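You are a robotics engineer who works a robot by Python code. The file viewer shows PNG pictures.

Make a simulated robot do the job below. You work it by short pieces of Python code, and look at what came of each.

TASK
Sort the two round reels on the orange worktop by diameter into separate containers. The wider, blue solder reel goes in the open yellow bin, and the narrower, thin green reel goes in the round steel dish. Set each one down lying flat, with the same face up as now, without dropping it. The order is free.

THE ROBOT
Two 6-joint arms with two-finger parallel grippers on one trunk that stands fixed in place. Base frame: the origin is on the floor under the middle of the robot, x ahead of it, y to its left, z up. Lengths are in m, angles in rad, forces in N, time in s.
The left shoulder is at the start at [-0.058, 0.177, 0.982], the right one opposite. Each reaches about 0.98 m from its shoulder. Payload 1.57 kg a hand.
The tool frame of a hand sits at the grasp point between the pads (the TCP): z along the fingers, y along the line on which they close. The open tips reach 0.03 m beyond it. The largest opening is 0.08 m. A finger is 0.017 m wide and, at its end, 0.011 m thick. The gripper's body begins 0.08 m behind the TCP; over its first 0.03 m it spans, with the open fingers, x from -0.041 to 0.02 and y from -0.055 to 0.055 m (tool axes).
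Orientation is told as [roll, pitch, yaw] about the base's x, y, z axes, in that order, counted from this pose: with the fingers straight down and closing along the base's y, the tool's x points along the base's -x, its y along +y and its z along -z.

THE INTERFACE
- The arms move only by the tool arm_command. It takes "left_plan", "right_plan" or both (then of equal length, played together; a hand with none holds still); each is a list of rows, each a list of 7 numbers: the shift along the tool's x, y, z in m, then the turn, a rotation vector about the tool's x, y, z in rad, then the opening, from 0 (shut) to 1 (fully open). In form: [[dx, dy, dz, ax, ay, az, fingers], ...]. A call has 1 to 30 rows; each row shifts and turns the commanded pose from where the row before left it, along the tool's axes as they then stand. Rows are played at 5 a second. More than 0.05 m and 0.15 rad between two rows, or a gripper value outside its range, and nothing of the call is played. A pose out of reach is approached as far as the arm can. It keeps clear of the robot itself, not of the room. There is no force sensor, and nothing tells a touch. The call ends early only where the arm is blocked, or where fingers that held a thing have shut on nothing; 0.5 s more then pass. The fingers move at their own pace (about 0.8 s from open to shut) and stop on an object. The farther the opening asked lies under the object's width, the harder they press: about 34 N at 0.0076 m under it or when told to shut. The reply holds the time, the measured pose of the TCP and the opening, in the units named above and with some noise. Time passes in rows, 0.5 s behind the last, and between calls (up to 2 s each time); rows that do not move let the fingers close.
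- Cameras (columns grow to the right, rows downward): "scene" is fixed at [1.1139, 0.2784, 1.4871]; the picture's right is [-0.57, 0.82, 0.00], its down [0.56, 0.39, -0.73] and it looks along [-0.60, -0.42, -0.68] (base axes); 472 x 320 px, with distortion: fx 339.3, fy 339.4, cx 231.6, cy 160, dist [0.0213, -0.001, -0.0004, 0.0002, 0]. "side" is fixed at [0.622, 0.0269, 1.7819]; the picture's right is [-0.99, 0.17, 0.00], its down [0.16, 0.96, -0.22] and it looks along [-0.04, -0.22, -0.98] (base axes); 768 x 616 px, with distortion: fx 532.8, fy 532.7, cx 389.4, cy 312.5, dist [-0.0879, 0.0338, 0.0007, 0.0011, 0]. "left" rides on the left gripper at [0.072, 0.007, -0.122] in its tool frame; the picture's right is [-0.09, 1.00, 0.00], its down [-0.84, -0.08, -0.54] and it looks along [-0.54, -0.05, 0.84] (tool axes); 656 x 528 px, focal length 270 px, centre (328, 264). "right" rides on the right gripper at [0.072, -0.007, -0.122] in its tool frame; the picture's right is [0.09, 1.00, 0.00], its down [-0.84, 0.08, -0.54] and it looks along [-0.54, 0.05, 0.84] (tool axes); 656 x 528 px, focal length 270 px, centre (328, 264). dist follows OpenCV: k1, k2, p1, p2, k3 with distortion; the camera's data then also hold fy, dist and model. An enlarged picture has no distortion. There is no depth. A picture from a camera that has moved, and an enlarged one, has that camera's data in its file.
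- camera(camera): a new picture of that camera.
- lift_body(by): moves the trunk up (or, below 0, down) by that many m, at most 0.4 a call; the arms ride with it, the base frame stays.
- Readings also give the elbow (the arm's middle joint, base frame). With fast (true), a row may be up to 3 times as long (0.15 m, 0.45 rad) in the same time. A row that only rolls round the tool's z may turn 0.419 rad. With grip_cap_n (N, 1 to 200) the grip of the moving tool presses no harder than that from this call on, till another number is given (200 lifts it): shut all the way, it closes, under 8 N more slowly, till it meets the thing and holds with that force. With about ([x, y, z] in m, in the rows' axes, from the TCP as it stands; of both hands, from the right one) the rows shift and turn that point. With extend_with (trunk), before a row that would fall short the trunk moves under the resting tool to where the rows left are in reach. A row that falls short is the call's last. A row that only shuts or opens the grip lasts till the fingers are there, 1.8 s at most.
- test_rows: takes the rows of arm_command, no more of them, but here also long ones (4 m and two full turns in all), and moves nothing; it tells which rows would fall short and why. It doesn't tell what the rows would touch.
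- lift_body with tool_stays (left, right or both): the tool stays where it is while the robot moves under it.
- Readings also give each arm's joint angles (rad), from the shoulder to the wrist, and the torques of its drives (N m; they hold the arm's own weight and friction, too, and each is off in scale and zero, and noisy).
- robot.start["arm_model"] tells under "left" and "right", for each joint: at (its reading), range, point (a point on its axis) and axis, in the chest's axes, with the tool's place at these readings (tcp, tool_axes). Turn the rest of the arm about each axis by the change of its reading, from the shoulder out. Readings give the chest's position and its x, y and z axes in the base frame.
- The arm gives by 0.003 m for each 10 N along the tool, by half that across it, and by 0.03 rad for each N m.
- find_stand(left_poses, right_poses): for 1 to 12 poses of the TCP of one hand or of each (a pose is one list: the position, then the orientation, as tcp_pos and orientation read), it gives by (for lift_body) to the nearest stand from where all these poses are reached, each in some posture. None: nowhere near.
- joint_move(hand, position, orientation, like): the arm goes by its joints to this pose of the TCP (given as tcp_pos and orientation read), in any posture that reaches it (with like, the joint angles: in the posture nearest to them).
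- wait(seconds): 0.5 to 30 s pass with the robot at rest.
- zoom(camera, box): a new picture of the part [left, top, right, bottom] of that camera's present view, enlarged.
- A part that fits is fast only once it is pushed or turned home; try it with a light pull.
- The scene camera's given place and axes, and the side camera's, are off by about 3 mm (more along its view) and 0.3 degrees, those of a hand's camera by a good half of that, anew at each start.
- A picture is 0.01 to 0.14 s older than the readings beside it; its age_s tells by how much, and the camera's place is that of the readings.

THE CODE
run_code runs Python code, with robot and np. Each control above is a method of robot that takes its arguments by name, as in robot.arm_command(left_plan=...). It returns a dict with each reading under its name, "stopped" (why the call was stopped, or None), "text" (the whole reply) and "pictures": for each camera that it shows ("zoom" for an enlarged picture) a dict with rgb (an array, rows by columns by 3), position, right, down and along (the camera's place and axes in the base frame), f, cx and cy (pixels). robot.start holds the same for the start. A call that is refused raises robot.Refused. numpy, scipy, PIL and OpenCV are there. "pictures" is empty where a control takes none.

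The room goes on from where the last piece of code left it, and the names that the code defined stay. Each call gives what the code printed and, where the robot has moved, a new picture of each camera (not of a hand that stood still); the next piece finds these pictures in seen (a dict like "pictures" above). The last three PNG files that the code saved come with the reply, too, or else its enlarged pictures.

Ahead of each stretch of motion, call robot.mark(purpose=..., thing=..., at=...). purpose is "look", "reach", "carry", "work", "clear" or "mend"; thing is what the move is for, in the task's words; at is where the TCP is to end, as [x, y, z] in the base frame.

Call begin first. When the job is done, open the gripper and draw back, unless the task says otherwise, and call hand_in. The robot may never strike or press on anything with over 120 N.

Request:
begin()

```text
The code runs in /workdir/runs/start0.
clock: 0.0
left_tcp_pos: [0.5221, 0.1006, 1.0062]
left_orientation: [-0.002, 0.001, 0.0]
left_gripper_width: 0.0799
left_joint angles: [-0.14, 0.372, 0.0, 1.543, -0.021, 1.422, 0.141]
left_joint torques: [-0.36, -20.6, 0.49, -11.94, 0.03, -0.04, -0.07]
left_elbow: [0.1107, 0.1583, 1.2785]
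right_tcp_pos: [0.4827, -0.3341, 1.0977]
right_orientation: [0.0, 0.001, 0.001]
right_gripper_width: 0.0795
right_joint angles: [0.312, 0.309, 0.0, 1.297, 0.047, 1.428, -0.316]
right_joint torques: [0.27, -25.51, -0.04, -13.59, 0.19, -0.19, -0.32]
right_elbow: [0.0874, -0.2104, 1.2886]
trunk travel left (down, up): [-0.265, 0.062]
chest position: [-0.0873, -0.0002, 0.9871]
chest axes: [[0.9887, -0.0002, -0.1498], [0.0002, 1.0, 0.0], [0.1498, 0.0, 0.9887]]
at 0 s; pictures: scene, right, left, side
```

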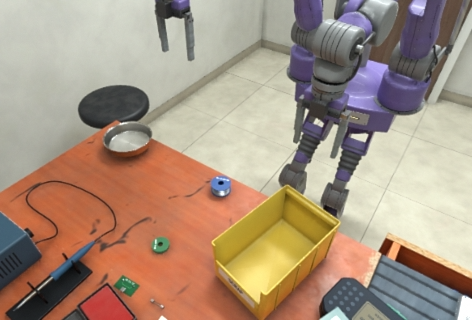

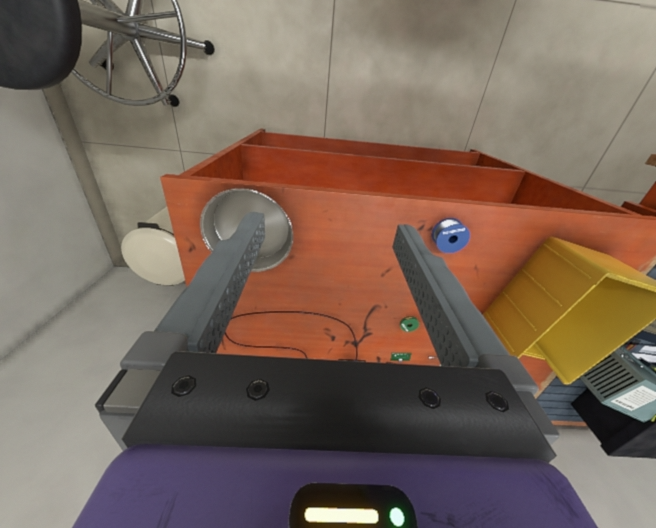

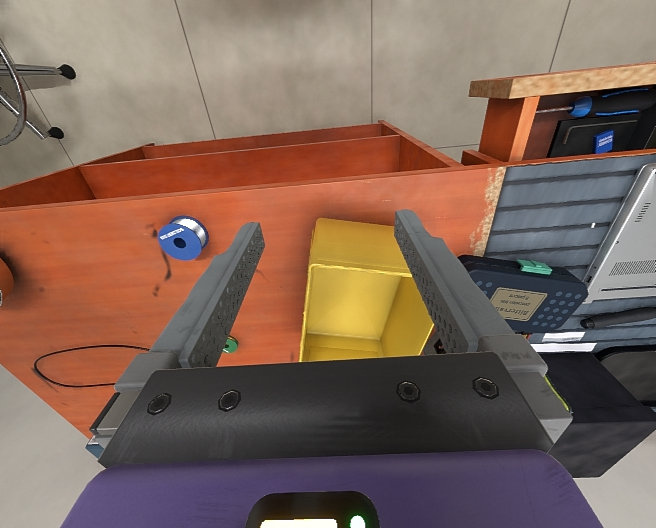

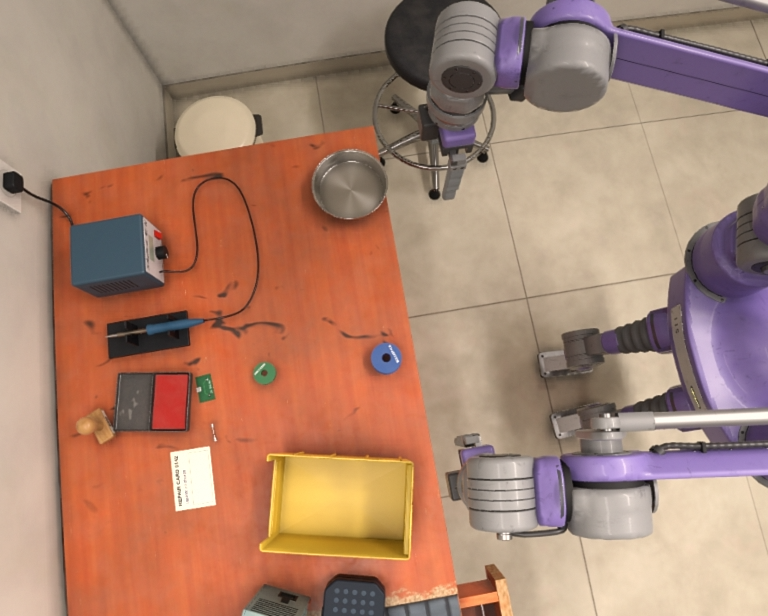

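```python
import numpy as np, cv2
from PIL import Image
s=robot.start
print(s.keys())
for k,v in s['pictures'].items():
    print(k,{a:(b if a!='rgb' else b.shape) for a,b in v.items()})
print(s['arm_model'])
Z={}
def zoom(name,cam,box):
    r=robot.zoom(camera=cam,box=box)
    p=r['pictures']['zoom']; Z[name]=p
    Image.fromarray(p['rgb']).save(name+'.png')
    print(name,{a:(b if a!='rgb' else b.shape) for a,b in p.items()})
    return p
zoom('side_blue','side',[346,322,426,392])
zoom('side_green','side',[224,338,304,408])
zoom('scene_blue','scene',[190,162,250,210])
```

```text
dict_keys(['stopped', 'text', 'clock', 'left_tcp_pos', 'left_orientation', 'left_gripper_width', 'left_joint angles', 'left_joint torques', 'left_elbow', 'right_tcp_pos', 'right_orientation', 'right_gripper_width', 'right_joint angles', 'right_joint torques', 'right_elbow', 'trunk travel left (down, up)', 'chest position', 'chest axes', 'pictures', 'arm_model'])
scene {'position': array([1.1139, 0.2784, 1.4871]), 'right': array([-0.5676,  0.8233,  0.    ]), 'down': array([ 0.5593,  0.3855, -0.7339]), 'along': array([-0.6042, -0.4165, -0.6793]), 'f': 339.3, 'cx': 231.6, 'cy': 160.0, 'fy': 339.4, 'dist': array([ 0.0213, -0.001 , -0.0004,  0.0002,  0.    ]), 'model': 'radial', 'age_s': 0.105, 'rgb': (320, 472, 3)}
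right {'position': array([ 0.4113, -0.3409,  1.218 ]), 'right': array([-0.0907,  0.9959, -0.0013]), 'down': array([0.8376, 0.077 , 0.5409]), 'along': array([ 0.5387,  0.048 , -0.8411]), 'f': 269.5, 'cx': 328.0, 'cy': 264.0, 'age_s': 0.09, 'rgb': (528, 656, 3)}
left {'position': array([0.4496, 0.1076, 1.1286]), 'right': array([ 0.0919,  0.9958, -0.0015]), 'down': array([ 0.8372, -0.0764,  0.5416]), 'along': array([ 0.5391, -0.051 , -0.8407]), 'f': 269.5, 'cx': 328.0, 'cy': 264.0, 'age_s': 0.109, 'rgb': (528, 656, 3)}
side {'position': array([0.622 , 0.0269, 1.7819]), 'right': array([-0.986 ,  0.1665,  0.    ]), 'down': array([ 0.1624,  0.962 , -0.2194]), 'along': array([-0.0365, -0.2163, -0.9756]), 'f': 532.8, 'cx': 389.4, 'cy': 312.5, 'fy': 532.7, 'dist': array([-0.0879,  0.0338,  0.0007,  0.0011,  0.    ]), 'model': 'radial', 'age_s': 0.109, 'rgb': (616, 768, 3)}
{'left': {'at': [-0.13928, 0.37245, 0.0, 1.54322, -0.02094, 1.42175, 0.14067], 'range': [[-2.25147, 2.25147], [-0.90757, 1.46608], [0.0, 0.0], [0.48869, 2.9147], [-2.86234, 2.86234], [-2.00713, 2.00713], [-3.00197, 3.00197]], 'point': [[0.03, 0.1766, -0.1619], [0.03, 0.1766, 0.0], [0.0671, 0.1714, 0.0959], [0.1537, 0.1592, 0.3197], [0.4673, 0.1153, 0.3284], [0.5663, 0.1014, 0.3284], [0.5761, 0.1014, 0.2641]], 'axis': [[0.0, 0.0, 1.0], [0.0, 0.0, 0.0], [0.0, 0.0, 0.0], [0.0, 0.0, 0.0], [-0.9903, 0.1388, 0.0], [0.1388, 0.9901, 0.0209], [-0.15, 0.0001, 0.9887]], 'slides': [False, False, False, False, False, False, False], 'tcp': [0.5993, 0.1014, 0.1109], 'tool_axes': [[-0.9887, 0.0002, -0.15], [0.0002, 1.0, -0.0001], [0.15, -0.0001, -0.9887]]}, 'right': {'at': [0.31294, 0.30945, 0.0, 1.29608, 0.04677, 1.4275, -0.31608], 'range': [[-2.25147, 2.25147], [-0.90757, 1.46608], [0.0, 0.0], [0.48869, 2.9147], [-2.86234, 2.86234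], [-2.00713, 2.00713], [-3.00197, 3.00197]], 'point': [[0.03, -0.1766, -0.1619], [0.03, -0.1766, 0.0], [0.0598, -0.1862, 0.0981], [0.1294, -0.2087, 0.3269], [0.4195, -0.3026, 0.4129], [0.5147, -0.3334, 0.4129], [0.5244, -0.3334, 0.3486]], 'axis': [[0.0, 0.0, -1.0], [0.0, 0.0, 0.0], [0.0, 0.0, 0.0], [0.0, 0.0, 0.0], [0.9514, -0.3079, 0.0], [0.3076, 0.9504, 0.0467], [0.1501, 0.0001, -0.9887]], 'slides': [False, False, False, False, False, False, False], 'tcp': [0.5477, -0.3334, 0.1954], 'tool_axes': [[-0.9887, 0.0002, -0.1501], [0.0002, 1.0, 0.0001], [0.1501, 0.0001, -0.9887]]}}
side_blue {'position': array([0.622 , 0.0269, 1.7819]), 'right': array([-0.986 ,  0.1665,  0.    ]), 'down': array([ 0.1624,  0.962 , -0.2194]), 'along': array([-0.0365, -0.2163, -0.9756]), 'f': 4663.8, 'cx': 413.9, 'cy': -83.6, 'age_s': 0.109, 'rgb': (614, 768, 3)}
side_green {'position': array([0.622 , 0.0269, 1.7819]), 'right': array([-0.986 ,  0.1665,  0.    ]), 'down': array([ 0.1624,  0.962 , -0.2194]), 'along': array([-0.0365, -0.2163, -0.9756]), 'f': 4612.4, 'cx': 1479.0, 'cy': -221.7, 'age_s': 0.109, 'rgb': (614, 768, 3)}
scene_blue {'position': array([1.1139, 0.2784, 1.4871]), 'right': array([-0.5676,  0.8233,  0.    ]), 'down': array([ 0.5593,  0.3855, -0.7339]), 'along': array([-0.6042, -0.4165, -0.6793]), 'f': 2255.0, 'cx': 313.1, 'cy': -13.5, 'age_s': 0.105, 'rgb': (319, 472, 3)}
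at 0 s; pictures: side_blue.png, side_green.png, scene_blue.png
```

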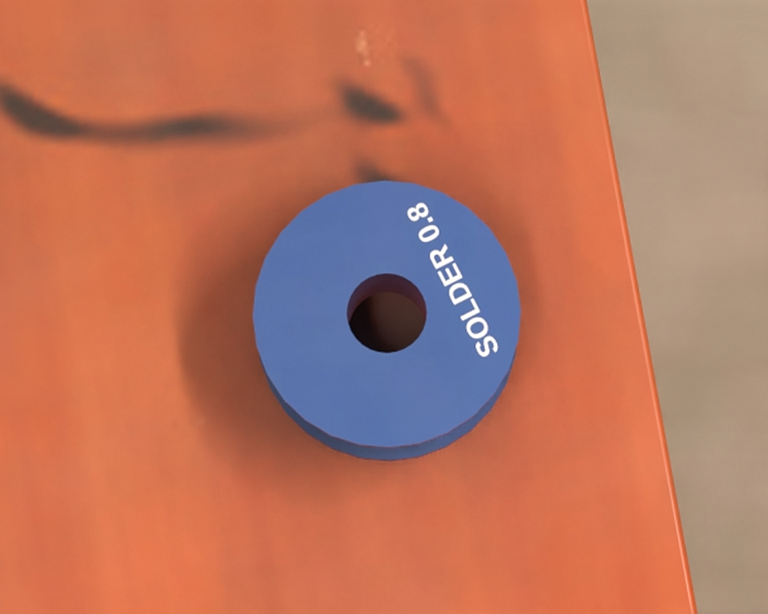

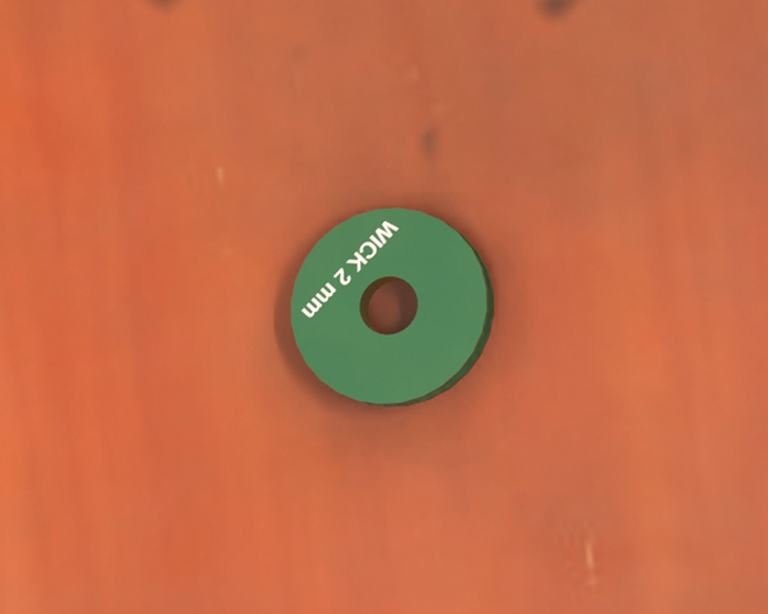

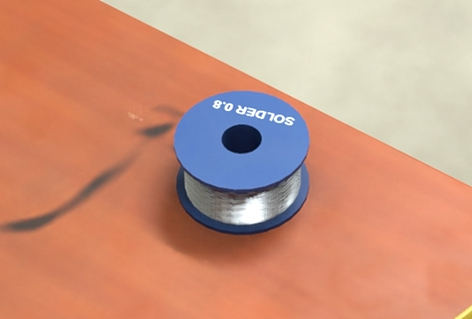

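```python
zoom('scene_green','scene',[131,221,191,269])
zoom('left_blue','left',[133,198,233,278])
zoom('right_blue','right',[401,196,501,276])
```

```text
scene_green {'position': array([1.1139, 0.2784, 1.4871]), 'right': array([-0.5676,  0.8233,  0.    ]), 'down': array([ 0.5593,  0.3855, -0.7339]), 'along': array([-0.6042, -0.4165, -0.6793]), 'f': 2262.7, 'cx': 705.7, 'cy': -406.2, 'age_s': 0.105, 'rgb': (319, 472, 3)}
left_blue {'position': array([0.4496, 0.1076, 1.1286]), 'right': array([ 0.0919,  0.9958, -0.0015]), 'down': array([ 0.8372, -0.0764,  0.5416]), 'along': array([ 0.5391, -0.051 , -0.8407]), 'f': 1768.0, 'cx': 1279.2, 'cy': 434.6, 'age_s': 0.109, 'rgb': (528, 656, 3)}
right_blue {'position': array([ 0.4113, -0.3409,  1.218 ]), 'right': array([-0.0907,  0.9959, -0.0013]), 'down': array([0.8376, 0.077 , 0.5409]), 'along': array([ 0.5387,  0.048 , -0.8411]), 'f': 1768.0, 'cx': -478.9, 'cy': 447.7, 'age_s': 0.09, 'rgb': (528, 656, 3)}
at 0 s; pictures: scene_green.png, left_blue.png, right_blue.png
```

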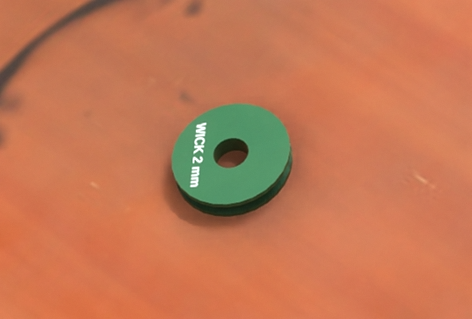

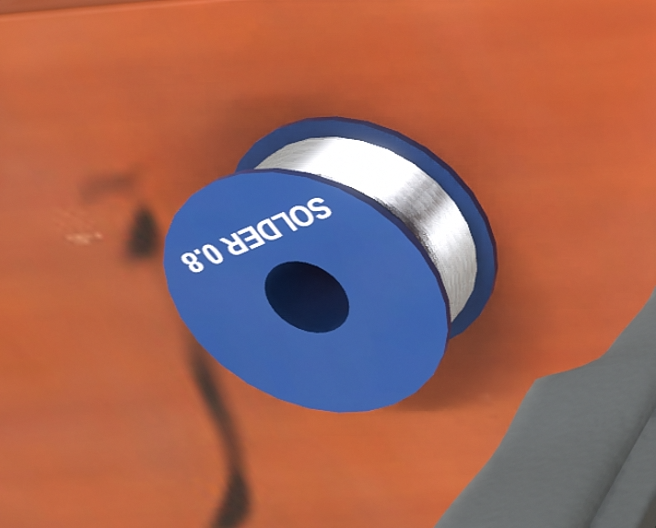

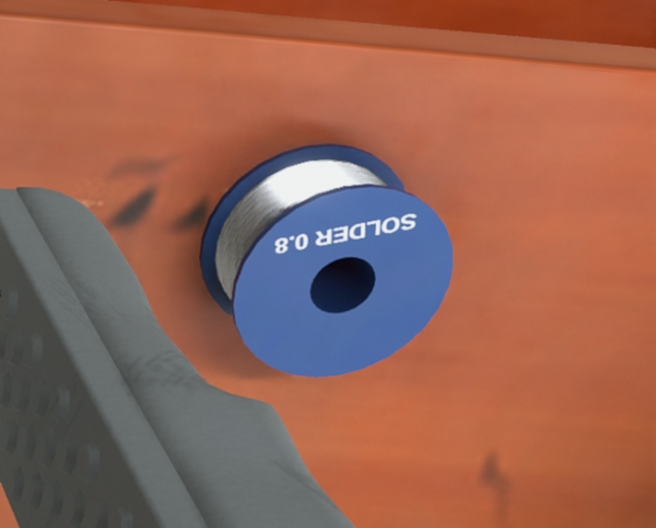

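```python
zoom('right_green','right',[359,285,459,365])
zoom('side_dish','side',[290,135,410,235])
zoom('scene_dish','scene',[90,112,170,168])
```

```text
right_green {'position': array([ 0.4113, -0.3409,  1.218 ]), 'right': array([-0.0907,  0.9959, -0.0013]), 'down': array([0.8376, 0.077 , 0.5409]), 'along': array([ 0.5387,  0.048 , -0.8411]), 'f': 1768.0, 'cx': -203.4, 'cy': -136.2, 'age_s': 0.09, 'rgb': (528, 656, 3)}
side_dish {'position': array([0.622 , 0.0269, 1.7819]), 'right': array([-0.986 ,  0.1665,  0.    ]), 'down': array([ 0.1624,  0.962 , -0.2194]), 'along': array([-0.0365, -0.2163, -0.9756]), 'f': 3200.2, 'cx': 624.4, 'cy': 1080.7, 'age_s': 0.109, 'rgb': (614, 768, 3)}
scene_dish {'position': array([1.1139, 0.2784, 1.4871]), 'right': array([-0.5676,  0.8233,  0.    ]), 'down': array([ 0.5593,  0.3855, -0.7339]), 'along': array([-0.6042, -0.4165, -0.6793]), 'f': 1936.2, 'cx': 814.2, 'cy': 273.3, 'age_s': 0.105, 'rgb': (319, 472, 3)}
at 0 s; pictures: right_green.png, side_dish.png, scene_dish.png
```

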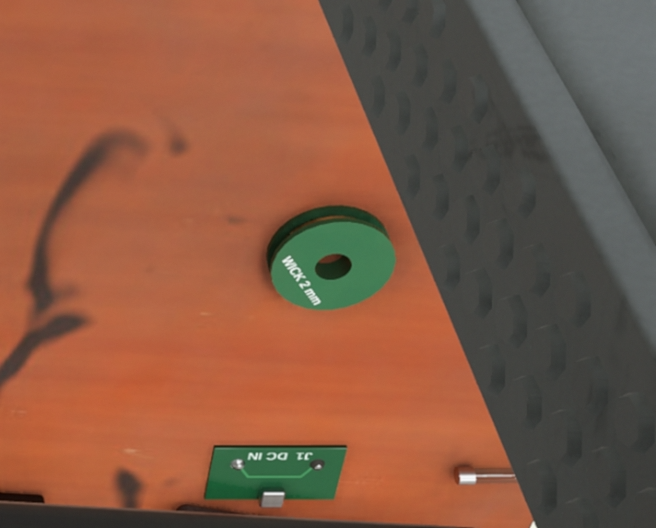

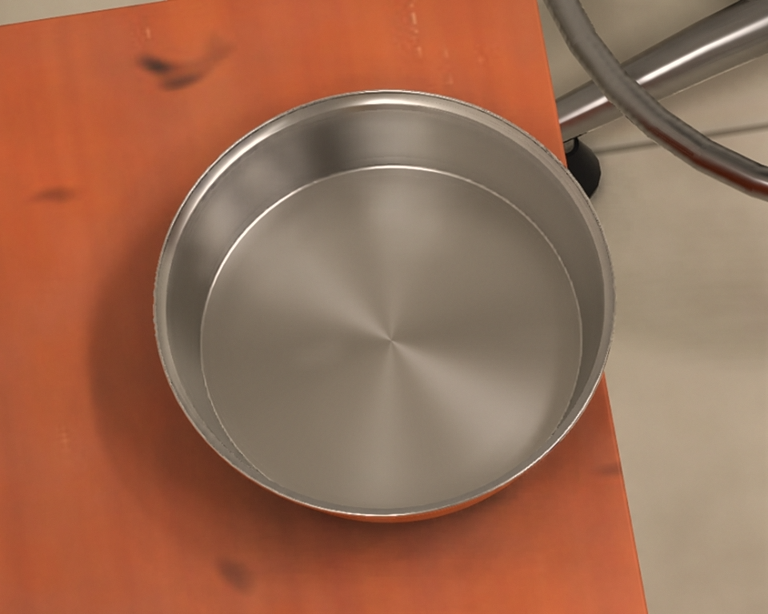

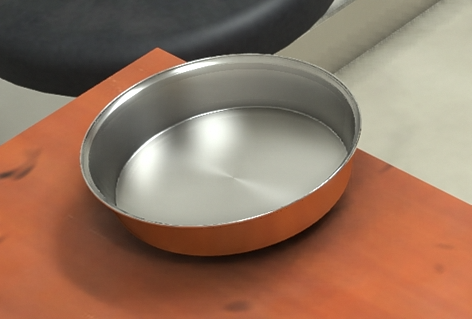

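```python
zoom('side_bin','side',[240,425,440,585])
zoom('scene_bin','scene',[180,175,380,320])
zoom('right_dish','right',[180,175,320,285])
```

```text
side_bin {'position': array([0.622 , 0.0269, 1.7819]), 'right': array([-0.986 ,  0.1665,  0.    ]), 'down': array([ 0.1624,  0.962 , -0.2194]), 'along': array([-0.0365, -0.2163, -0.9756]), 'f': 1960.0, 'cx': 571.9, 'cy': -415.6, 'age_s': 0.109, 'rgb': (614, 768, 3)}
scene_bin {'position': array([1.1139, 0.2784, 1.4871]), 'right': array([-0.5676,  0.8233,  0.    ]), 'down': array([ 0.5593,  0.3855, -0.7339]), 'along': array([-0.6042, -0.4165, -0.6793]), 'f': 750.0, 'cx': 129.6, 'cy': -33.1, 'age_s': 0.105, 'rgb': (319, 472, 3)}
right_dish {'position': array([ 0.4113, -0.3409,  1.218 ]), 'right': array([-0.0907,  0.9959, -0.0013]), 'down': array([0.8376, 0.077 , 0.5409]), 'along': array([ 0.5387,  0.048 , -0.8411]), 'f': 1262.9, 'cx': 693.5, 'cy': 423.3, 'age_s': 0.09, 'rgb': (528, 656, 3)}
at 0 s; pictures: side_bin.png, scene_bin.png, right_dish.png
```

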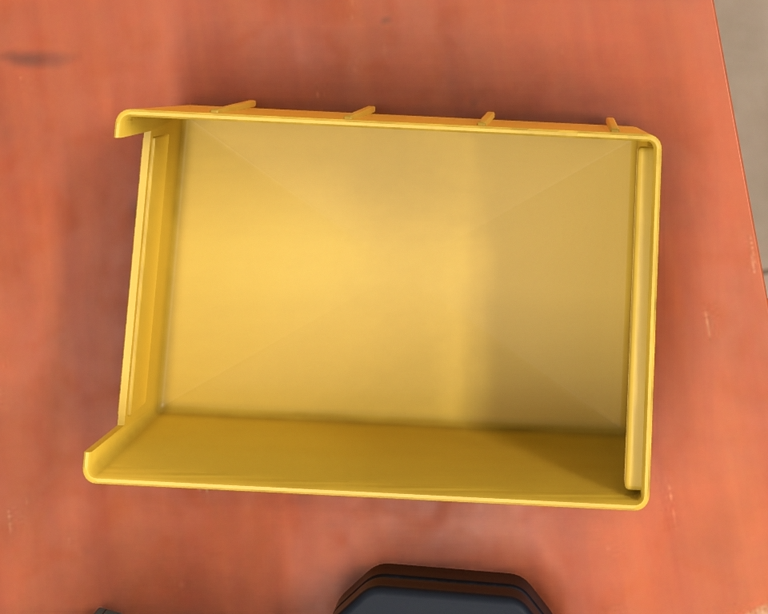

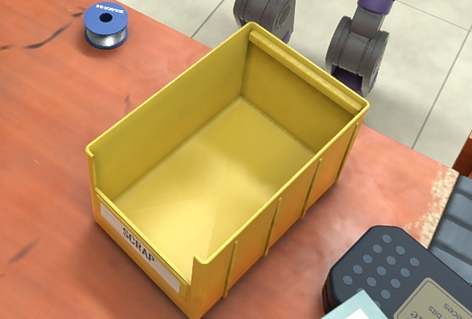

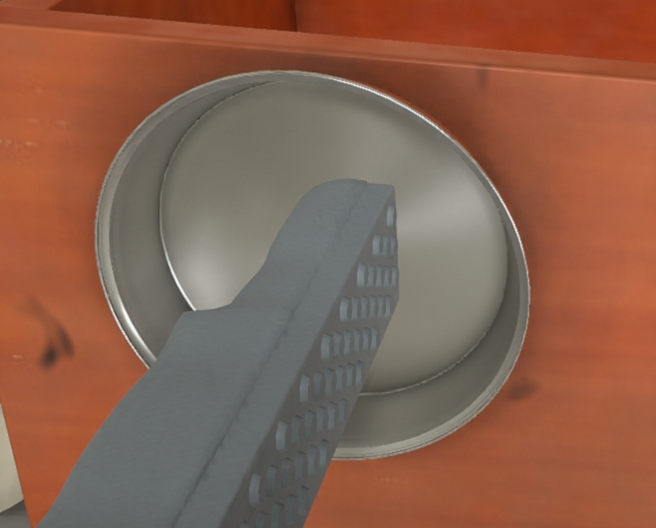

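```python
from scipy.optimize import least_squares
from scipy.spatial.transform import Rotation as Rot
np.set_printoptions(precision=4,suppress=True)
def ray(p,u,v):
    f=p['f'];fy=p.get('fy',f)
    if 'dist' in p:
        K=np.array([[f,0,p['cx']],[0,fy,p['cy']],[0,0,1]])
        x,y=cv2.undistortPoints(np.array([[[u,v]]],float),K,np.array(p['dist']))[0,0]
    else: x,y=(u-p['cx'])/f,(v-p['cy'])/fy
    d=x*np.array(p['right'])+y*np.array(p['down'])+np.array(p['along'])
    return np.array(p['position']),d/np.linalg.norm(d)
def proj(p,P):
    P=np.atleast_2d(P)-p['position']
    c=np.stack([P@p['right'],P@p['down'],P@p['along']],1)
    f=p['f'];fy=p.get('fy',f)
    if 'dist' in p:
        K=np.array([[f,0,p['cx']],[0,fy,p['cy']],[0,0,1]])
        return cv2.projectPoints(c,np.zeros(3),np.zeros(3),K,np.array(p['dist']))[0][:,0]
    return np.stack([p['cx']+f*c[:,0]/c[:,2],p['cy']+fy*c[:,1]/c[:,2]],1)
def tri(obs):
    A=np.zeros((3,3));b=np.zeros(3);R=[]
    for p,u,v in obs:
        if isinstance(p,str):p=Z[p]
        o,d=ray(p,u,v);M=np.eye(3)-np.outer(d,d);A+=M;b+=M@o;R.append((o,M))
    X=np.linalg.solve(A,b)
    return X,np.array([np.linalg.norm(M@(X-o)) for o,M in R])
def onz(p,u,v,z):
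    if isinstance(p,str):p=Z[p]
    o,d=ray(p,u,v);return o+d*(z-o[2])/d[2]
print('blue',tri([('side_blue',387,313),('scene_blue',241.5,138.5),('left_blue',307,297),('right_blue',343,285)]))
print('blue hand',tri([('left_blue',307,297),('right_blue',343,285)]))
print('green',tri([('side_green',388.5,305.5),('scene_green',231,153),('right_green',333,266.5)]))
print('dishfloor',tri([('side_dish',392,340),('scene_dish',234,177)]))
print('table mark',tri([('side_blue',371,103),('scene_blue',157,130),('left_blue',143,235),('right_blue',132,209)]))
print('table scratch',tri([('side_blue',362,45),('scene_blue',134,116),('left_blue',82,238)]))
print('table mark2',tri([('side_dish',235,574),('scene_dish',237,306),('right_dish',520,391)]))
print('table mark3',tri([('side_dish',607,468),('scene_dish',438,268),('right_dish',483,76)]))
print('table mark green',tri([('side_green',429,142),('scene_green',186,97),('right_green',236,219)]))
print('table scr green',tri([('side_green',220,177),('scene_green',94,185),('right_green',205,314)]))
for n,a,b in [('near -y',(658,139),(252,23)),('near +y',(645,506),(368,103)),('far -y',(122,113),(87,150)),('far +y',(86,479),(207,263)),('floor near -y',(632,140),(241,97))]:
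    print(n,tri([('side_bin',*a),('scene_bin',*b)]))
```

```text
blue (array([ 0.6043, -0.108 ,  0.8081]), array([0.0024, 0.0017, 0.0007, 0.0011]))
blue hand (array([ 0.6044, -0.1086,  0.8069]), array([0.0003, 0.0003]))
green (array([ 0.8336, -0.1199,  0.7886]), array([0.003 , 0.0024, 0.0019]))
dishfloor (array([ 0.6193, -0.4525,  0.7988]), array([0.0001, 0.0001]))
table mark (array([ 0.5998, -0.1572,  0.78  ]), array([0.0018, 0.0016, 0.001 , 0.001 ]))
table scratch (array([ 0.5992, -0.1695,  0.7814]), array([0.0018, 0.0015, 0.0014]))
table mark2 (array([ 0.6819, -0.3868,  0.7835]), array([0.0017, 0.0012, 0.0012]))
table mark3 (array([ 0.5568, -0.4046,  0.7267]), array([0.0209, 0.0282, 0.0151]))
table mark green (array([ 0.8222, -0.1547,  0.781 ]), array([0.0028, 0.0023, 0.0021]))
table scr green (array([ 0.8682, -0.1551,  0.7811]), array([0.0031, 0.0025, 0.0021]))
near -y (array([0.594 , 0.079 , 0.9052]), array([0.0015, 0.0015]))
near +y (array([0.6255, 0.2204, 0.908 ]), array([0.0028, 0.0028]))
far -y (array([0.8198, 0.0303, 0.9081]), array([0.0009, 0.0009]))
far +y (array([0.8508, 0.1728, 0.9113]), array([0.0011, 0.0011]))
floor near -y (array([0.603 , 0.084 , 0.7916]), array([0.0018, 0.0018]))
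at 0 s; pictures: none, as the robot has not moved
```

```python
zoom('left_bin','left',[270,200,470,370])
zoom('right_bin','right',[466,230,656,390])
zoom('left_green','left',[190,315,270,375])
```

```text
left_bin {'position': array([0.4496, 0.1076, 1.1286]), 'right': array([ 0.0919,  0.9958, -0.0015]), 'down': array([ 0.8372, -0.0764,  0.5416]), 'along': array([ 0.5391, -0.051 , -0.8407]), 'f': 837.1, 'cx': 197.6, 'cy': 198.8, 'age_s': 0.109, 'rgb': (528, 656, 3)}
right_bin {'position': array([ 0.4113, -0.3409,  1.218 ]), 'right': array([-0.0907,  0.9959, -0.0013]), 'down': array([0.8376, 0.077 , 0.5409]), 'along': array([ 0.5387,  0.048 , -0.8411]), 'f': 889.4, 'cx': -426.4, 'cy': 112.2, 'age_s': 0.09, 'rgb': (528, 656, 3)}
left_green {'position': array([0.4496, 0.1076, 1.1286]), 'right': array([ 0.0919,  0.9958, -0.0015]), 'down': array([ 0.8372, -0.0764,  0.5416]), 'along': array([ 0.5391, -0.051 , -0.8407]), 'f': 2210.0, 'cx': 1131.6, 'cy': -400.2, 'age_s': 0.109, 'rgb': (528, 656, 3)}
at 0 s; pictures: left_bin.png, right_bin.png, left_green.png
```

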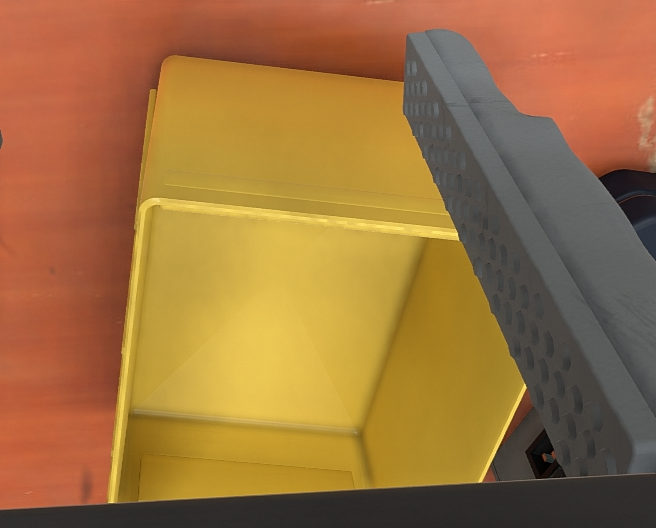

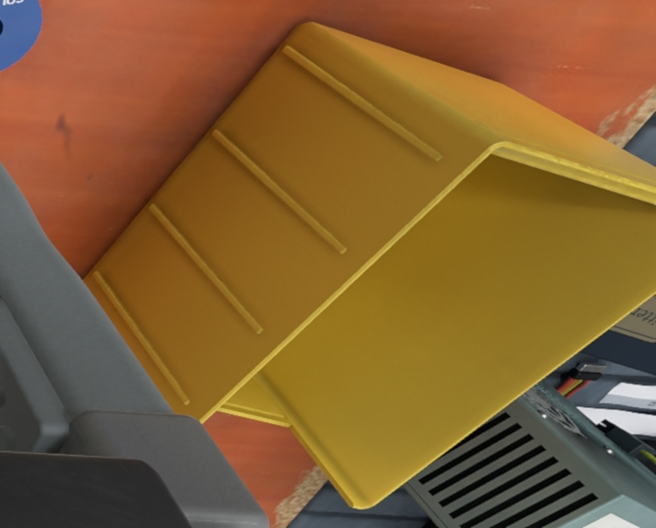

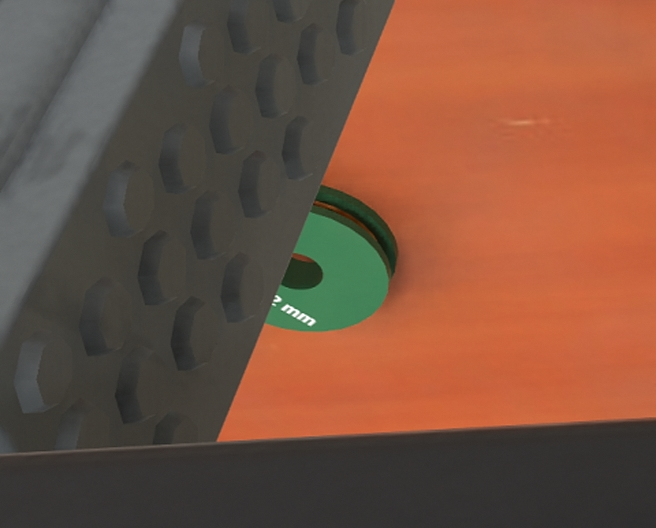

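```python
cams=['side','scene','left','right']
def corr(p,c):
    R=Rot.from_rotvec(c[3:]).as_matrix()
    q=dict(p);q['position']=p['position']+c[:3]
    for k in('right','down','along'):q[k]=R@p[k]
    return q
pts={
'blue':[('side_blue',387,313),('scene_blue',241.5,138.5),('left_blue',307,297),('right_blue',343,285)],
'green':[('side_green',388.5,305.5),('scene_green',231,153),('right_green',333,266.5),('left_green',298,271)],
'dishc':[('side_dish',392,340),('scene_dish',234,177)],
't1':[('side_blue',371,103),('scene_blue',157,130),('left_blue',143,235),('right_blue',132,209)],
't2':[('side_blue',362,45),('scene_blue',134,116),('left_blue',82,238)],
't3':[('side_dish',235,574),('scene_dish',237,306),('right_dish',520,391)],
't4':[('side_green',429,142),('scene_green',186,97),('right_green',236,219)],
't5':[('side_green',220,177),('scene_green',94,185),('right_green',205,314)],
't6':[('side_green',590,556),('scene_green',421,179),('left_green',526,122)],
't7':[('side_dish',153,65),('scene_dish',4,175),('right_dish',50,355)],
'b1':[('side_bin',657,140),('scene_bin',252,24),('left_bin',146,203),('right_bin',497,145)],
'b2':[('side_bin',644,504),('scene_bin',367,103)],
'b3':[('side_bin',123,114),('scene_bin',88,150)],
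'b4':[('side_bin',88,478),('scene_bin',207,262),('right_bin',361,506)],
'f3':[('side_bin',184,120),('left_bin',132,411)],
'f4':[('side_bin',163,411),('left_bin',358,432)],
}
wts={k:1.0 for k in pts}
for k in['t1','t2','t3','t4','t5','t6','t7','dishc']:wts[k]=0.4
wts['f3']=wts['f4']=0.4
circ={
'rim':[('side_dish',[(153,310),(383,90),(615,300),(390,517),(205,172),(566,168),(605,370),(200,436)]),
       ('scene_dish',[(80,160),(240,53),(361,122),(190,227),(118,213),(300,199),(335,77),(120,93)]),
       ('right_dish',[(95,235),(285,70),(530,290),(365,460),(150,368),(140,121)])],
'dfl':[('side_dish',[(201,340),(392,166),(582,335),(260,216),(320,179),(500,197),(560,430),(230,438)]),
       ('scene_dish',[(116,192),(245,106),(346,150),(150,139),(200,114),(310,117)]),
       ('right_dish',[(161,215),(180,290),(370,394),(507,265),(470,350),(200,118),(260,85)])],
}
names=list(pts)
X0=np.concatenate([np.zeros(24)]+[tri(pts[k])[0] for k in names]+[[0.62,-0.455,0.82,0.077,0.785,0.066,0.78]])
def res(X):
    C={c:X[6*i:6*i+6] for i,c in enumerate(cams)}
    r=[]
    for c in cams:
        sp,sr=(0.003,0.0045) if c in('side','scene') else (0.0015,0.0028)
        r+=list(C[c][:3]/sp)+list(C[c][3:]/sr)
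    P=X[24:24+3*len(names)].reshape(-1,3)
    dx,dy,zr,Rr,zf,Rf,zt=X[-7:]
    for k,p in zip(names,P):
        for n,u,v in pts[k]:
            q=corr(Z[n],C[n.split('_')[0]])
            r+=list((proj(q,p)[0]-[u,v])*wts[k])
        if k[0]=='t':r.append((p[2]-zt)/0.0002)
        if k=='dishc':r+=list((p-[dx,dy,zf])/0.0005)
    for k,(z,R) in (('rim',(zr,Rr)),('dfl',(zf,Rf))):
        for n,uv in circ[k]:
            q=corr(Z[n],C[n.split('_')[0]])
            for u,v in uv:
                p=onz(q,u,v,z);r.append((np.hypot(p[0]-dx,p[1]-dy)-R)/0.0006)
    return np.array(r)
S=least_squares(res,X0,loss='soft_l1',x_scale=0.003)
X=S.x;C={c:X[6*i:6*i+6] for i,c in enumerate(cams)}
cov=np.linalg.inv(S.jac.T@S.jac);sd=np.sqrt(np.diag(cov))
print(C);PP=dict(zip(names,X[24:24+3*len(names)].reshape(-1,3)))
for i,k in enumerate(names):print(k,PP[k],sd[24+3*i:27+3*i])
print(X[-7:],sd[-7:]);print(np.round(res(X),1))
def cz(n):return corr(Z[n],C[n.split('_')[0]])
zb=PP['blue'][2];zg=PP['green'][2]
print('Dblue',np.linalg.norm(onz(cz('side_blue'),253,313,zb)-onz(cz('side_blue'),521,313,zb)))
print('Dgreen',np.linalg.norm(onz(cz('side_green'),290.5,305,zg)-onz(cz('side_green'),486.5,305,zg)))
```

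```text
{'side': array([ 0.0008, -0.0016, -0.0073, -0.0005,  0.0016,  0.0002]), 'scene': array([ 0.0005, -0.0002,  0.0001,  0.0053,  0.0018,  0.0027]), 'left': array([ 0.0005,  0.0007, -0.0006, -0.0015, -0.0023,  0.0006]), 'right': array([-0.001 , -0.0003,  0.0023,  0.0033, -0.0006,  0.    ])}
blue [ 0.6046 -0.1068  0.8089] [0.0014 0.0014 0.0022]
green [ 0.8332 -0.1186  0.7889] [0.0017 0.0015 0.0023]
dishc [ 0.6189 -0.4537  0.7937] [0.0016 0.0021 0.0025]
t1 [ 0.6002 -0.156   0.7808] [0.0014 0.0015 0.0023]
t2 [ 0.5997 -0.1692  0.7808] [0.0014 0.0016 0.0023]
t3 [ 0.6824 -0.3861  0.7808] [0.0017 0.002  0.0023]
t4 [ 0.8221 -0.1535  0.7808] [0.0018 0.0016 0.0023]
t5 [ 0.8678 -0.1537  0.7808] [0.0019 0.0016 0.0023]
t6 [ 0.7989 -0.0596  0.7808] [0.0017 0.0015 0.0023]
t7 [ 0.6835 -0.574   0.7808] [0.0019 0.0026 0.0023]
b1 [0.5939 0.0781 0.9048] [0.0013 0.0014 0.002 ]
b2 [0.6242 0.219  0.9056] [0.0015 0.0017 0.0025]
b3 [0.8177 0.0296 0.9027] [0.0017 0.0015 0.0024]
b4 [0.8488 0.1714 0.9034] [0.0018 0.0016 0.0024]
f3 [0.8149 0.037  0.7853] [0.0023 0.002  0.0035]
f4 [0.8406 0.1672 0.7884] [0.0024 0.002  0.0035]
[ 0.619  -0.4538  0.8226  0.0748  0.7938  0.0631  0.7808] [0.0016 0.002  0.0023 0.0003 0.0025 0.0003 0.0023]
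[ 0.3 -0.5 -2.4 -0.1  0.4  0.1  0.2 -0.1  0.   1.2  0.4  0.6  0.3  0.5
 -0.4 -0.6 -0.8  0.2 -0.7 -0.2  1.5  1.2 -0.2  0.   0.7 -0.3 -0.1 -0.
  0.4  0.3 -0.2  0.2 -0.2  0.4  0.7 -0.1 -0.5  0.1 -0.3 -0.1 -0.2  0.1
 -0.5 -0.3 -0.2  0.1 -0.1 -0.   0.7 -0.3 -0.2 -0.5  0.3  0.1 -0.3 -0.1
  0.5 -0.  -0.5 -0.   0.2  0.2 -0.  -0.1 -0.1 -0.3  0.1  0.3 -0.5  0.
  0.2  0.3  0.1  0.1 -0.8  0.1  0.1 -0.2 -0.1  0.5  0.2 -0.2 -0.2  0.1
 -0.3  0.4  0.5  0.1 -0.8 -0.1 -0.   0.7  0.3 -0.5  0.1 -0.3  0.5 -0.
 -0.8 -0.  -0.5 -1.7  0.2 -0.7  0.1  0.3 -0.1 -0.2  0.8  0.   0.2  0.2
 -0.7 -0.1  0.  -0.5 -2.1  1.6  3.  -0.2  0.  -0.7  1.   0.1 -0.1 -0.3
  0.5 -0.  -0.1 -0.1 -1.  -0.1 -0.3 -0.2  0.4  0.2 -0.8  1.2 -0.2  0.6
  1.3 -0.4 -0.9  0.6 -0.1  0.1 -0.4  0.9 -0.7  0.7 -0.2  0.2  0.3  0.2
  0.6 -0.3  2.5 -0.2 -1.2  0.4  0.4 -0.6  0.5 -1.1 -0.7  0.7  0.4 -0.2
 -0.6 -0.  -0.2]
Dblue 0.055814463070190355
Dgreen 0.04183166785776028
at 0 s; pictures: none, as the robot has not moved
```

```python
binc=(PP['b1']+PP['b2']+PP['b3']+PP['b4'])/4
d=(PP['b3']+PP['b4']-PP['b1']-PP['b2']);byaw=np.arctan2(d[1],d[0]);print(binc,byaw)
L=[[0.6046,-0.1068,0.812,0,0,byaw],[0.6046,-0.1068,0.97,0,0,byaw],[binc[0],binc[1],0.97,0,0,byaw],[binc[0],binc[1],0.815,0,0,byaw]]
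Rr=[[0.8332,-0.1186,0.812,0,0,0],[0.8332,-0.1186,0.90,0,0,0],[0.619,-0.4538,0.90,0,0,0],[0.619,-0.4538,0.825,0,0,0]]
for kw in (dict(left_poses=L),dict(right_poses=Rr),dict(left_poses=L,right_poses=Rr),dict(left_poses=L[:2])):
    try:
        r=robot.find_stand(**kw);print(list(kw),r['text'])
    except robot.Refused as e:print('ref',e)
zoom('scene_dish2','scene',[100,118,156,160])
zoom('right_dish2','right',[195,180,300,275])
zoom('scene_bin2','scene',[215,200,335,300])
```

```text
[0.7212 0.1245 0.9041] -0.21104239424250512
['left_poses'] by: None
['right_poses'] by: None
['left_poses', 'right_poses'] by: None
['left_poses'] by: None
scene_dish2 {'position': array([1.1139, 0.2784, 1.4871]), 'right': array([-0.5676,  0.8233,  0.    ]), 'down': array([ 0.5593,  0.3855, -0.7339]), 'along': array([-0.6042, -0.4165, -0.6793]), 'f': 2580.3, 'cx': 1021.9, 'cy': 318.8, 'age_s': 0.105, 'rgb': (319, 472, 3)}
right_dish2 {'position': array([ 0.4113, -0.3409,  1.218 ]), 'right': array([-0.0907,  0.9959, -0.0013]), 'down': array([0.8376, 0.077 , 0.5409]), 'along': array([ 0.5387,  0.048 , -0.8411]), 'f': 1497.9, 'cx': 775.4, 'cy': 466.9, 'age_s': 0.09, 'rgb': (528, 656, 3)}
scene_bin2 {'position': array([1.1139, 0.2784, 1.4871]), 'right': array([-0.5676,  0.8233,  0.    ]), 'down': array([ 0.5593,  0.3855, -0.7339]), 'along': array([-0.6042, -0.4165, -0.6793]), 'f': 1086.4, 'cx': 97.3, 'cy': -127.9, 'age_s': 0.105, 'rgb': (319, 472, 3)}
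at 0 s; pictures: scene, side, scene_dish2.png, right_dish2.png, scene_bin2.png
```

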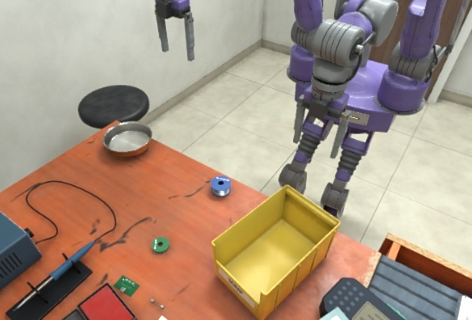

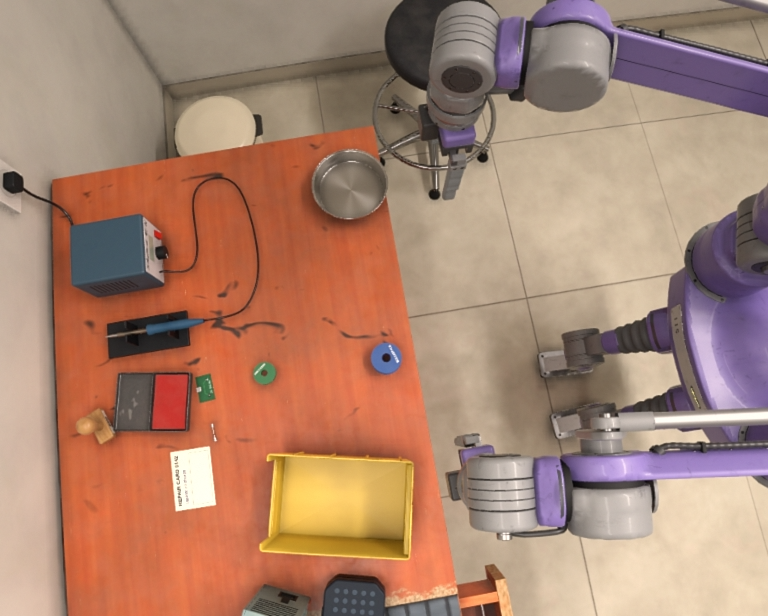

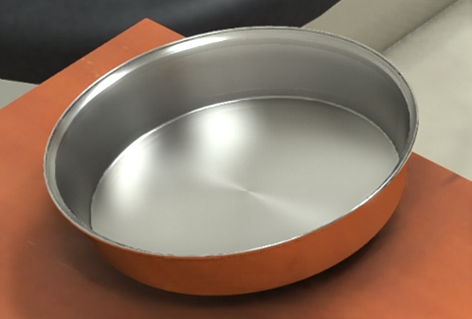

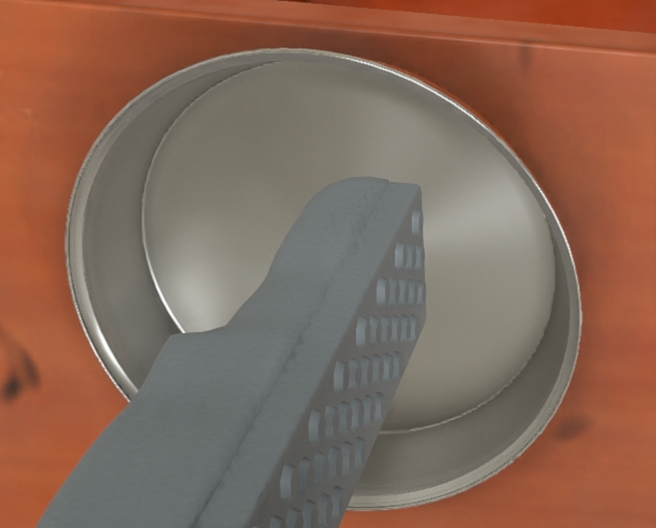

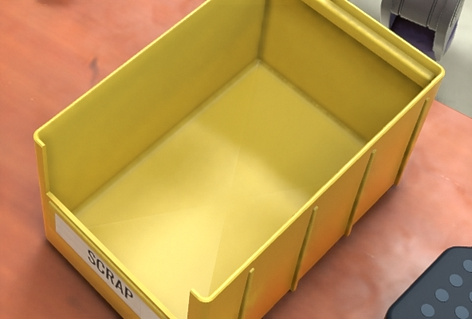

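```python
R0=np.diag([-1.,1,-1])
def RM(o): return Rot.from_euler('xyz',o).as_matrix()@R0
def OR(R): return Rot.from_matrix(R@R0.T).as_euler('xyz')
def row(p0,R_0,p1,R_1,g):
    return [float(x) for x in list(R_0.T@(np.array(p1)-p0))+list(Rot.from_matrix(R_0.T@R_1).as_rotvec())+[g]]
cur={h:(np.array(s[h+'_tcp_pos']),RM(s[h+'_orientation'])) for h in('left','right')}
def test(h,poses):
    p,R=cur[h];rows=[]
    for q in poses:
        R1=RM(q[3:6]);rows.append(row(p,R,q[:3],R1,1.0));p,R=np.array(q[:3]),R1
    try:
        r=robot.test_rows(**{h+'_plan':rows});return r['text']
    except robot.Refused as e:return 'ref '+str(e)
for h in('left','right'):
    for q in L+Rr:
        print(h,np.round(q,3),robot.find_stand(**{h+'_poses':[[float(x) for x in q]]})['text'],'|',test(h,[q]))
```

```text
left [ 0.605 -0.107  0.812  0.     0.    -0.211] by: None | every row is in reach
left [ 0.605 -0.107  0.97   0.     0.    -0.211] by: None | every row is in reach
left [ 0.721  0.125  0.97   0.     0.    -0.211] by: None | left hand would fall short: row 1 (row 1: the arm is stretched; short by 0.067 m and 0.07 rad; no clear posture reaches the last pose from here; it does with the tool turned by [-0.105, -0.506, 0.0] rad about the base axes; with extend_with the robot looks for a place from which the rows are in reach)
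left [ 0.721  0.125  0.815  0.     0.    -0.211] by: None | left hand would fall short: row 1 (row 1: the arm is stretched; short by 0.038 m and 0.035 rad; the last pose is in reach with the trunk moved by 0.05 m; with extend_with the robot looks for a place from which the rows are in reach)
left [ 0.833 -0.119  0.812  0.     0.     0.   ] by: None | left hand would fall short: row 1 (row 1: the arm is stretched; short by 0.238 m and 0.0 rad; no clear posture reaches the last pose from here; with extend_with the robot looks for a place from which the rows are in reach)
left [ 0.833 -0.119  0.9    0.     0.     0.   ] by: None | left hand would fall short: row 1 (row 1: the arm is stretched; short by 0.235 m and 0.0 rad; no clear posture reaches the last pose from here; with extend_with the robot looks for a place from which the rows are in reach)
left [ 0.619 -0.454  0.9    0.     0.     0.   ] by: None | left hand would fall short: row 1 (row 1: the arm is stretched; short by 0.271 m and 0.0 rad; no clear posture reaches the last pose from here; with extend_with the robot looks for a place from which the rows are in reach)
left [ 0.619 -0.454  0.825  0.     0.     0.   ] by: None | left hand would fall short: row 1 (row 1: the arm is stretched; short by 0.26 m and 0.0 rad; no clear posture reaches the last pose from here; with extend_with the robot looks for a place from which the rows are in reach)
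right [ 0.605 -0.107  0.812  0.     0.    -0.211] by: 0.0 | every row is in reach
right [ 0.605 -0.107  0.97   0.     0.    -0.211] by: 0.0 | every row is in reach
right [ 0.721  0.125  0.97   0.     0.    -0.211] by: None | right hand would fall short: row 1 (row 1: the arm is stretched; short by 0.202 m and 0.07 rad; no clear posture reaches the last pose from here; with extend_with the robot looks for a place from which the rows are in reach)
right [ 0.721  0.125  0.815  0.     0.    -0.211] by: None | right hand would fall short: row 1 (row 1: the arm is stretched; short by 0.145 m and 0.052 rad; no clear posture reaches the last pose from here; with extend_with the robot looks for a place from which the rows are in reach)
right [ 0.833 -0.119  0.812  0.     0.     0.   ] by: None | right hand would fall short: row 1 (row 1: the arm is stretched; short by 0.232 m and 0.0 rad; no clear posture reaches the last pose from here; with extend_with the robot looks for a place from which the rows are in reach)
right [ 0.833 -0.119  0.9    0.     0.     0.   ] by: None | right hand would fall short: row 1 (row 1: the arm is stretched; short by 0.241 m and 0.0 rad; no clear posture reaches the last pose from here; with extend_with the robot looks for a place from which the rows are in reach)
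right [ 0.619 -0.454  0.9    0.     0.     0.   ] by: None | every row is in reach
right [ 0.619 -0.454  0.825  0.     0.     0.   ] by: None | every row is in reach
at 0 s; pictures: scene, side
```

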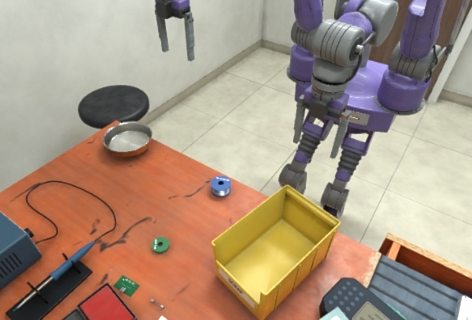

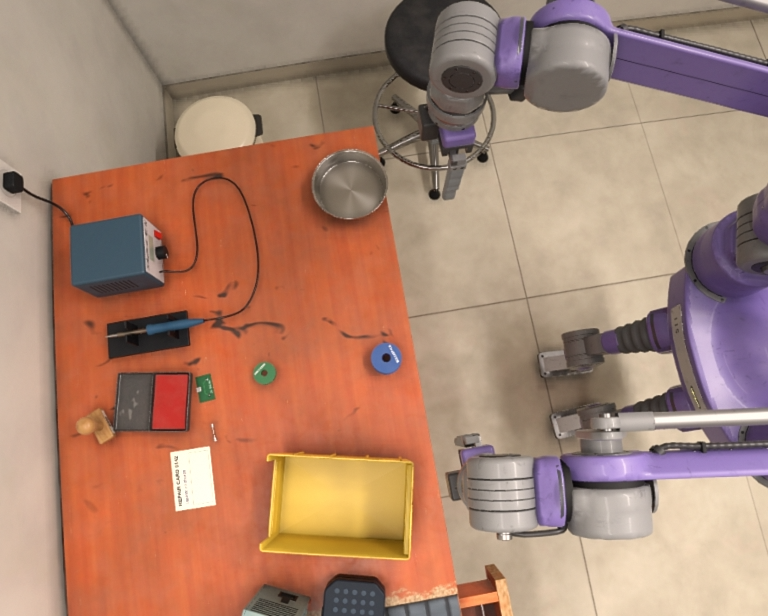

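```python
def ok(h,poses): return 'every row is in reach' in test(h,poses)
def bis(f,a,b,n=8):
    if not f(a): return None
    for i in range(n):
        m=(a+b)/2
        if f(m):a=m
        else:b=m
    return round(a,4)
for z in(0.815,0.86,0.90,0.935,0.96):
    x1=bis(lambda x:ok('left',[[0.55,0.13,z,0,0,byaw],[x,0.13,z,0,0,byaw]]),0.6,0.85)
    def f2(x):
        t=test('left',[[0.55,0.13,z,0,0,byaw],[x,0.13,z,0,0,byaw]]);return 'every row' in t or 'trunk moved' in t
    x2=bis(f2,0.6,0.85)
    fs=lambda x:robot.find_stand(left_poses=[[x,0.13,z,0,0,float(byaw)]])['text']
    x3=bis(lambda x:'None' not in fs(x),0.58,0.85)
    print(z,x1,x2,test('left',[[0.55,0.13,z,0,0,byaw],[x2,0.13,z,0,0,byaw]])[60:190],x3,fs(x3) if x3 else None)
for th in(0.5,0.6,0.65,0.7,0.75,0.8,0.9):
    R=RM([0,-th,0.065]);p=np.array([0.8332,-0.1186,0.782])-R@np.array([0.0085,0,0.03])
    q=[float(x) for x in list(p)+[0,-th,0.065]]
    print(th,p,R[:,2],test('right',[q])[:200],robot.find_stand(right_poses=[q])['text'])
```

```text
0.815 0.6977 0.7309 ed; short by 0.034 m and 0.0 rad; the last pose is in reach with the trunk moved by 0.05 m; with extend_with the robot looks for a 0.6591 by: 0.0
0.86 0.6928 0.7279 ed; short by 0.037 m and 0.0 rad; the last pose is in reach with the trunk moved by 0.05 m; with extend_with the robot looks for a 0.6549 by: 0.0
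0.9 0.6859 0.725 ed; short by 0.043 m and 0.0 rad; the last pose is in reach with the trunk moved by 0.05 m; with extend_with the robot looks for a 0.6475 by: 0.0
0.935 0.6762 0.7182 ed; short by 0.044 m and 0.0 rad; the last pose is in reach with the trunk moved by 0.05 m; with extend_with the robot looks for a 0.6401 by: 0.0
0.96 0.6684 0.7123 ed; short by 0.047 m and 0.0 rad; the last pose is in reach with the trunk moved by 0.05 m; with extend_with the robot looks for a 0.6338 by: 0.0
0.5 [ 0.8263 -0.119   0.8124] [ 0.4784  0.0311 -0.8776] right hand would fall short: row 1 (row 1: the arm is stretched; short by 0.05 m and 0.052 rad; the last pose is in reach with the trunk moved by 0.05 m; with extend_with the robot looks for a place f by: None
0.6 [ 0.8233 -0.1192  0.8116] [ 0.5635  0.0367 -0.8253] every row is in reach by: None
0.65 [ 0.8218 -0.1193  0.811 ] [ 0.6039  0.0393 -0.7961] every row is in reach by: None
0.7 [ 0.8204 -0.1194  0.8104] [ 0.6429  0.0418 -0.7648] every row is in reach by: None
0.75 [ 0.819  -0.1195  0.8097] [ 0.6802  0.0443 -0.7317] every row is in reach by: None
0.8 [ 0.8176 -0.1196  0.809 ] [ 0.7158  0.0466 -0.6967] every row is in reach by: 0.0
0.9 [ 0.815  -0.1198  0.8073] [ 0.7817  0.0509 -0.6216] every row is in reach by: 0.0
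at 0 s; pictures: scene, side
```

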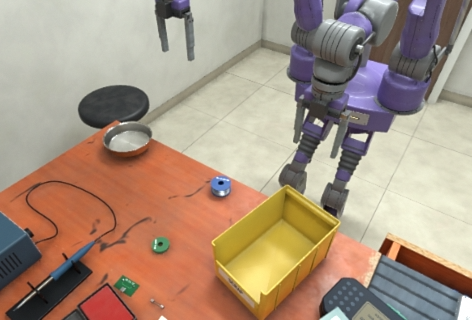

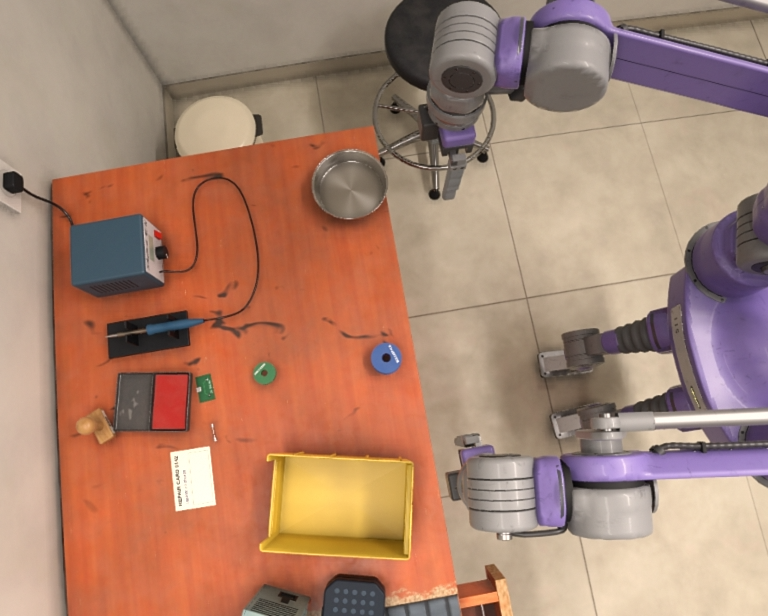

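```python
zoom('scene_lh','scene',[260,50,400,180])
zoom('scene_rh','scene',[125,0,225,70])
zoom('side_rh','side',[380,80,530,210])
```

```text
scene_lh {'position': array([1.1139, 0.2784, 1.4871]), 'right': array([-0.5676,  0.8233,  0.    ]), 'down': array([ 0.5593,  0.3855, -0.7339]), 'along': array([-0.6042, -0.4165, -0.6793]), 'f': 834.5, 'cx': -4.9, 'cy': 269.6, 'age_s': 0.105, 'rgb': (319, 472, 3)}
scene_rh {'position': array([1.1139, 0.2784, 1.4871]), 'right': array([-0.5676,  0.8233,  0.    ]), 'down': array([ 0.5593,  0.3855, -0.7339]), 'along': array([-0.6042, -0.4165, -0.6793]), 'f': 1556.6, 'cx': 494.7, 'cy': 729.8, 'age_s': 0.105, 'rgb': (319, 472, 3)}
side_rh {'position': array([0.622 , 0.0269, 1.7819]), 'right': array([-0.986 ,  0.1665,  0.    ]), 'down': array([ 0.1624,  0.962 , -0.2194]), 'along': array([-0.0365, -0.2163, -0.9756]), 'f': 2427.9, 'cx': 79.1, 'cy': 1083.2, 'age_s': 0.109, 'rgb': (614, 768, 3)}
at 0 s; pictures: scene_lh.png, scene_rh.png, side_rh.png
```

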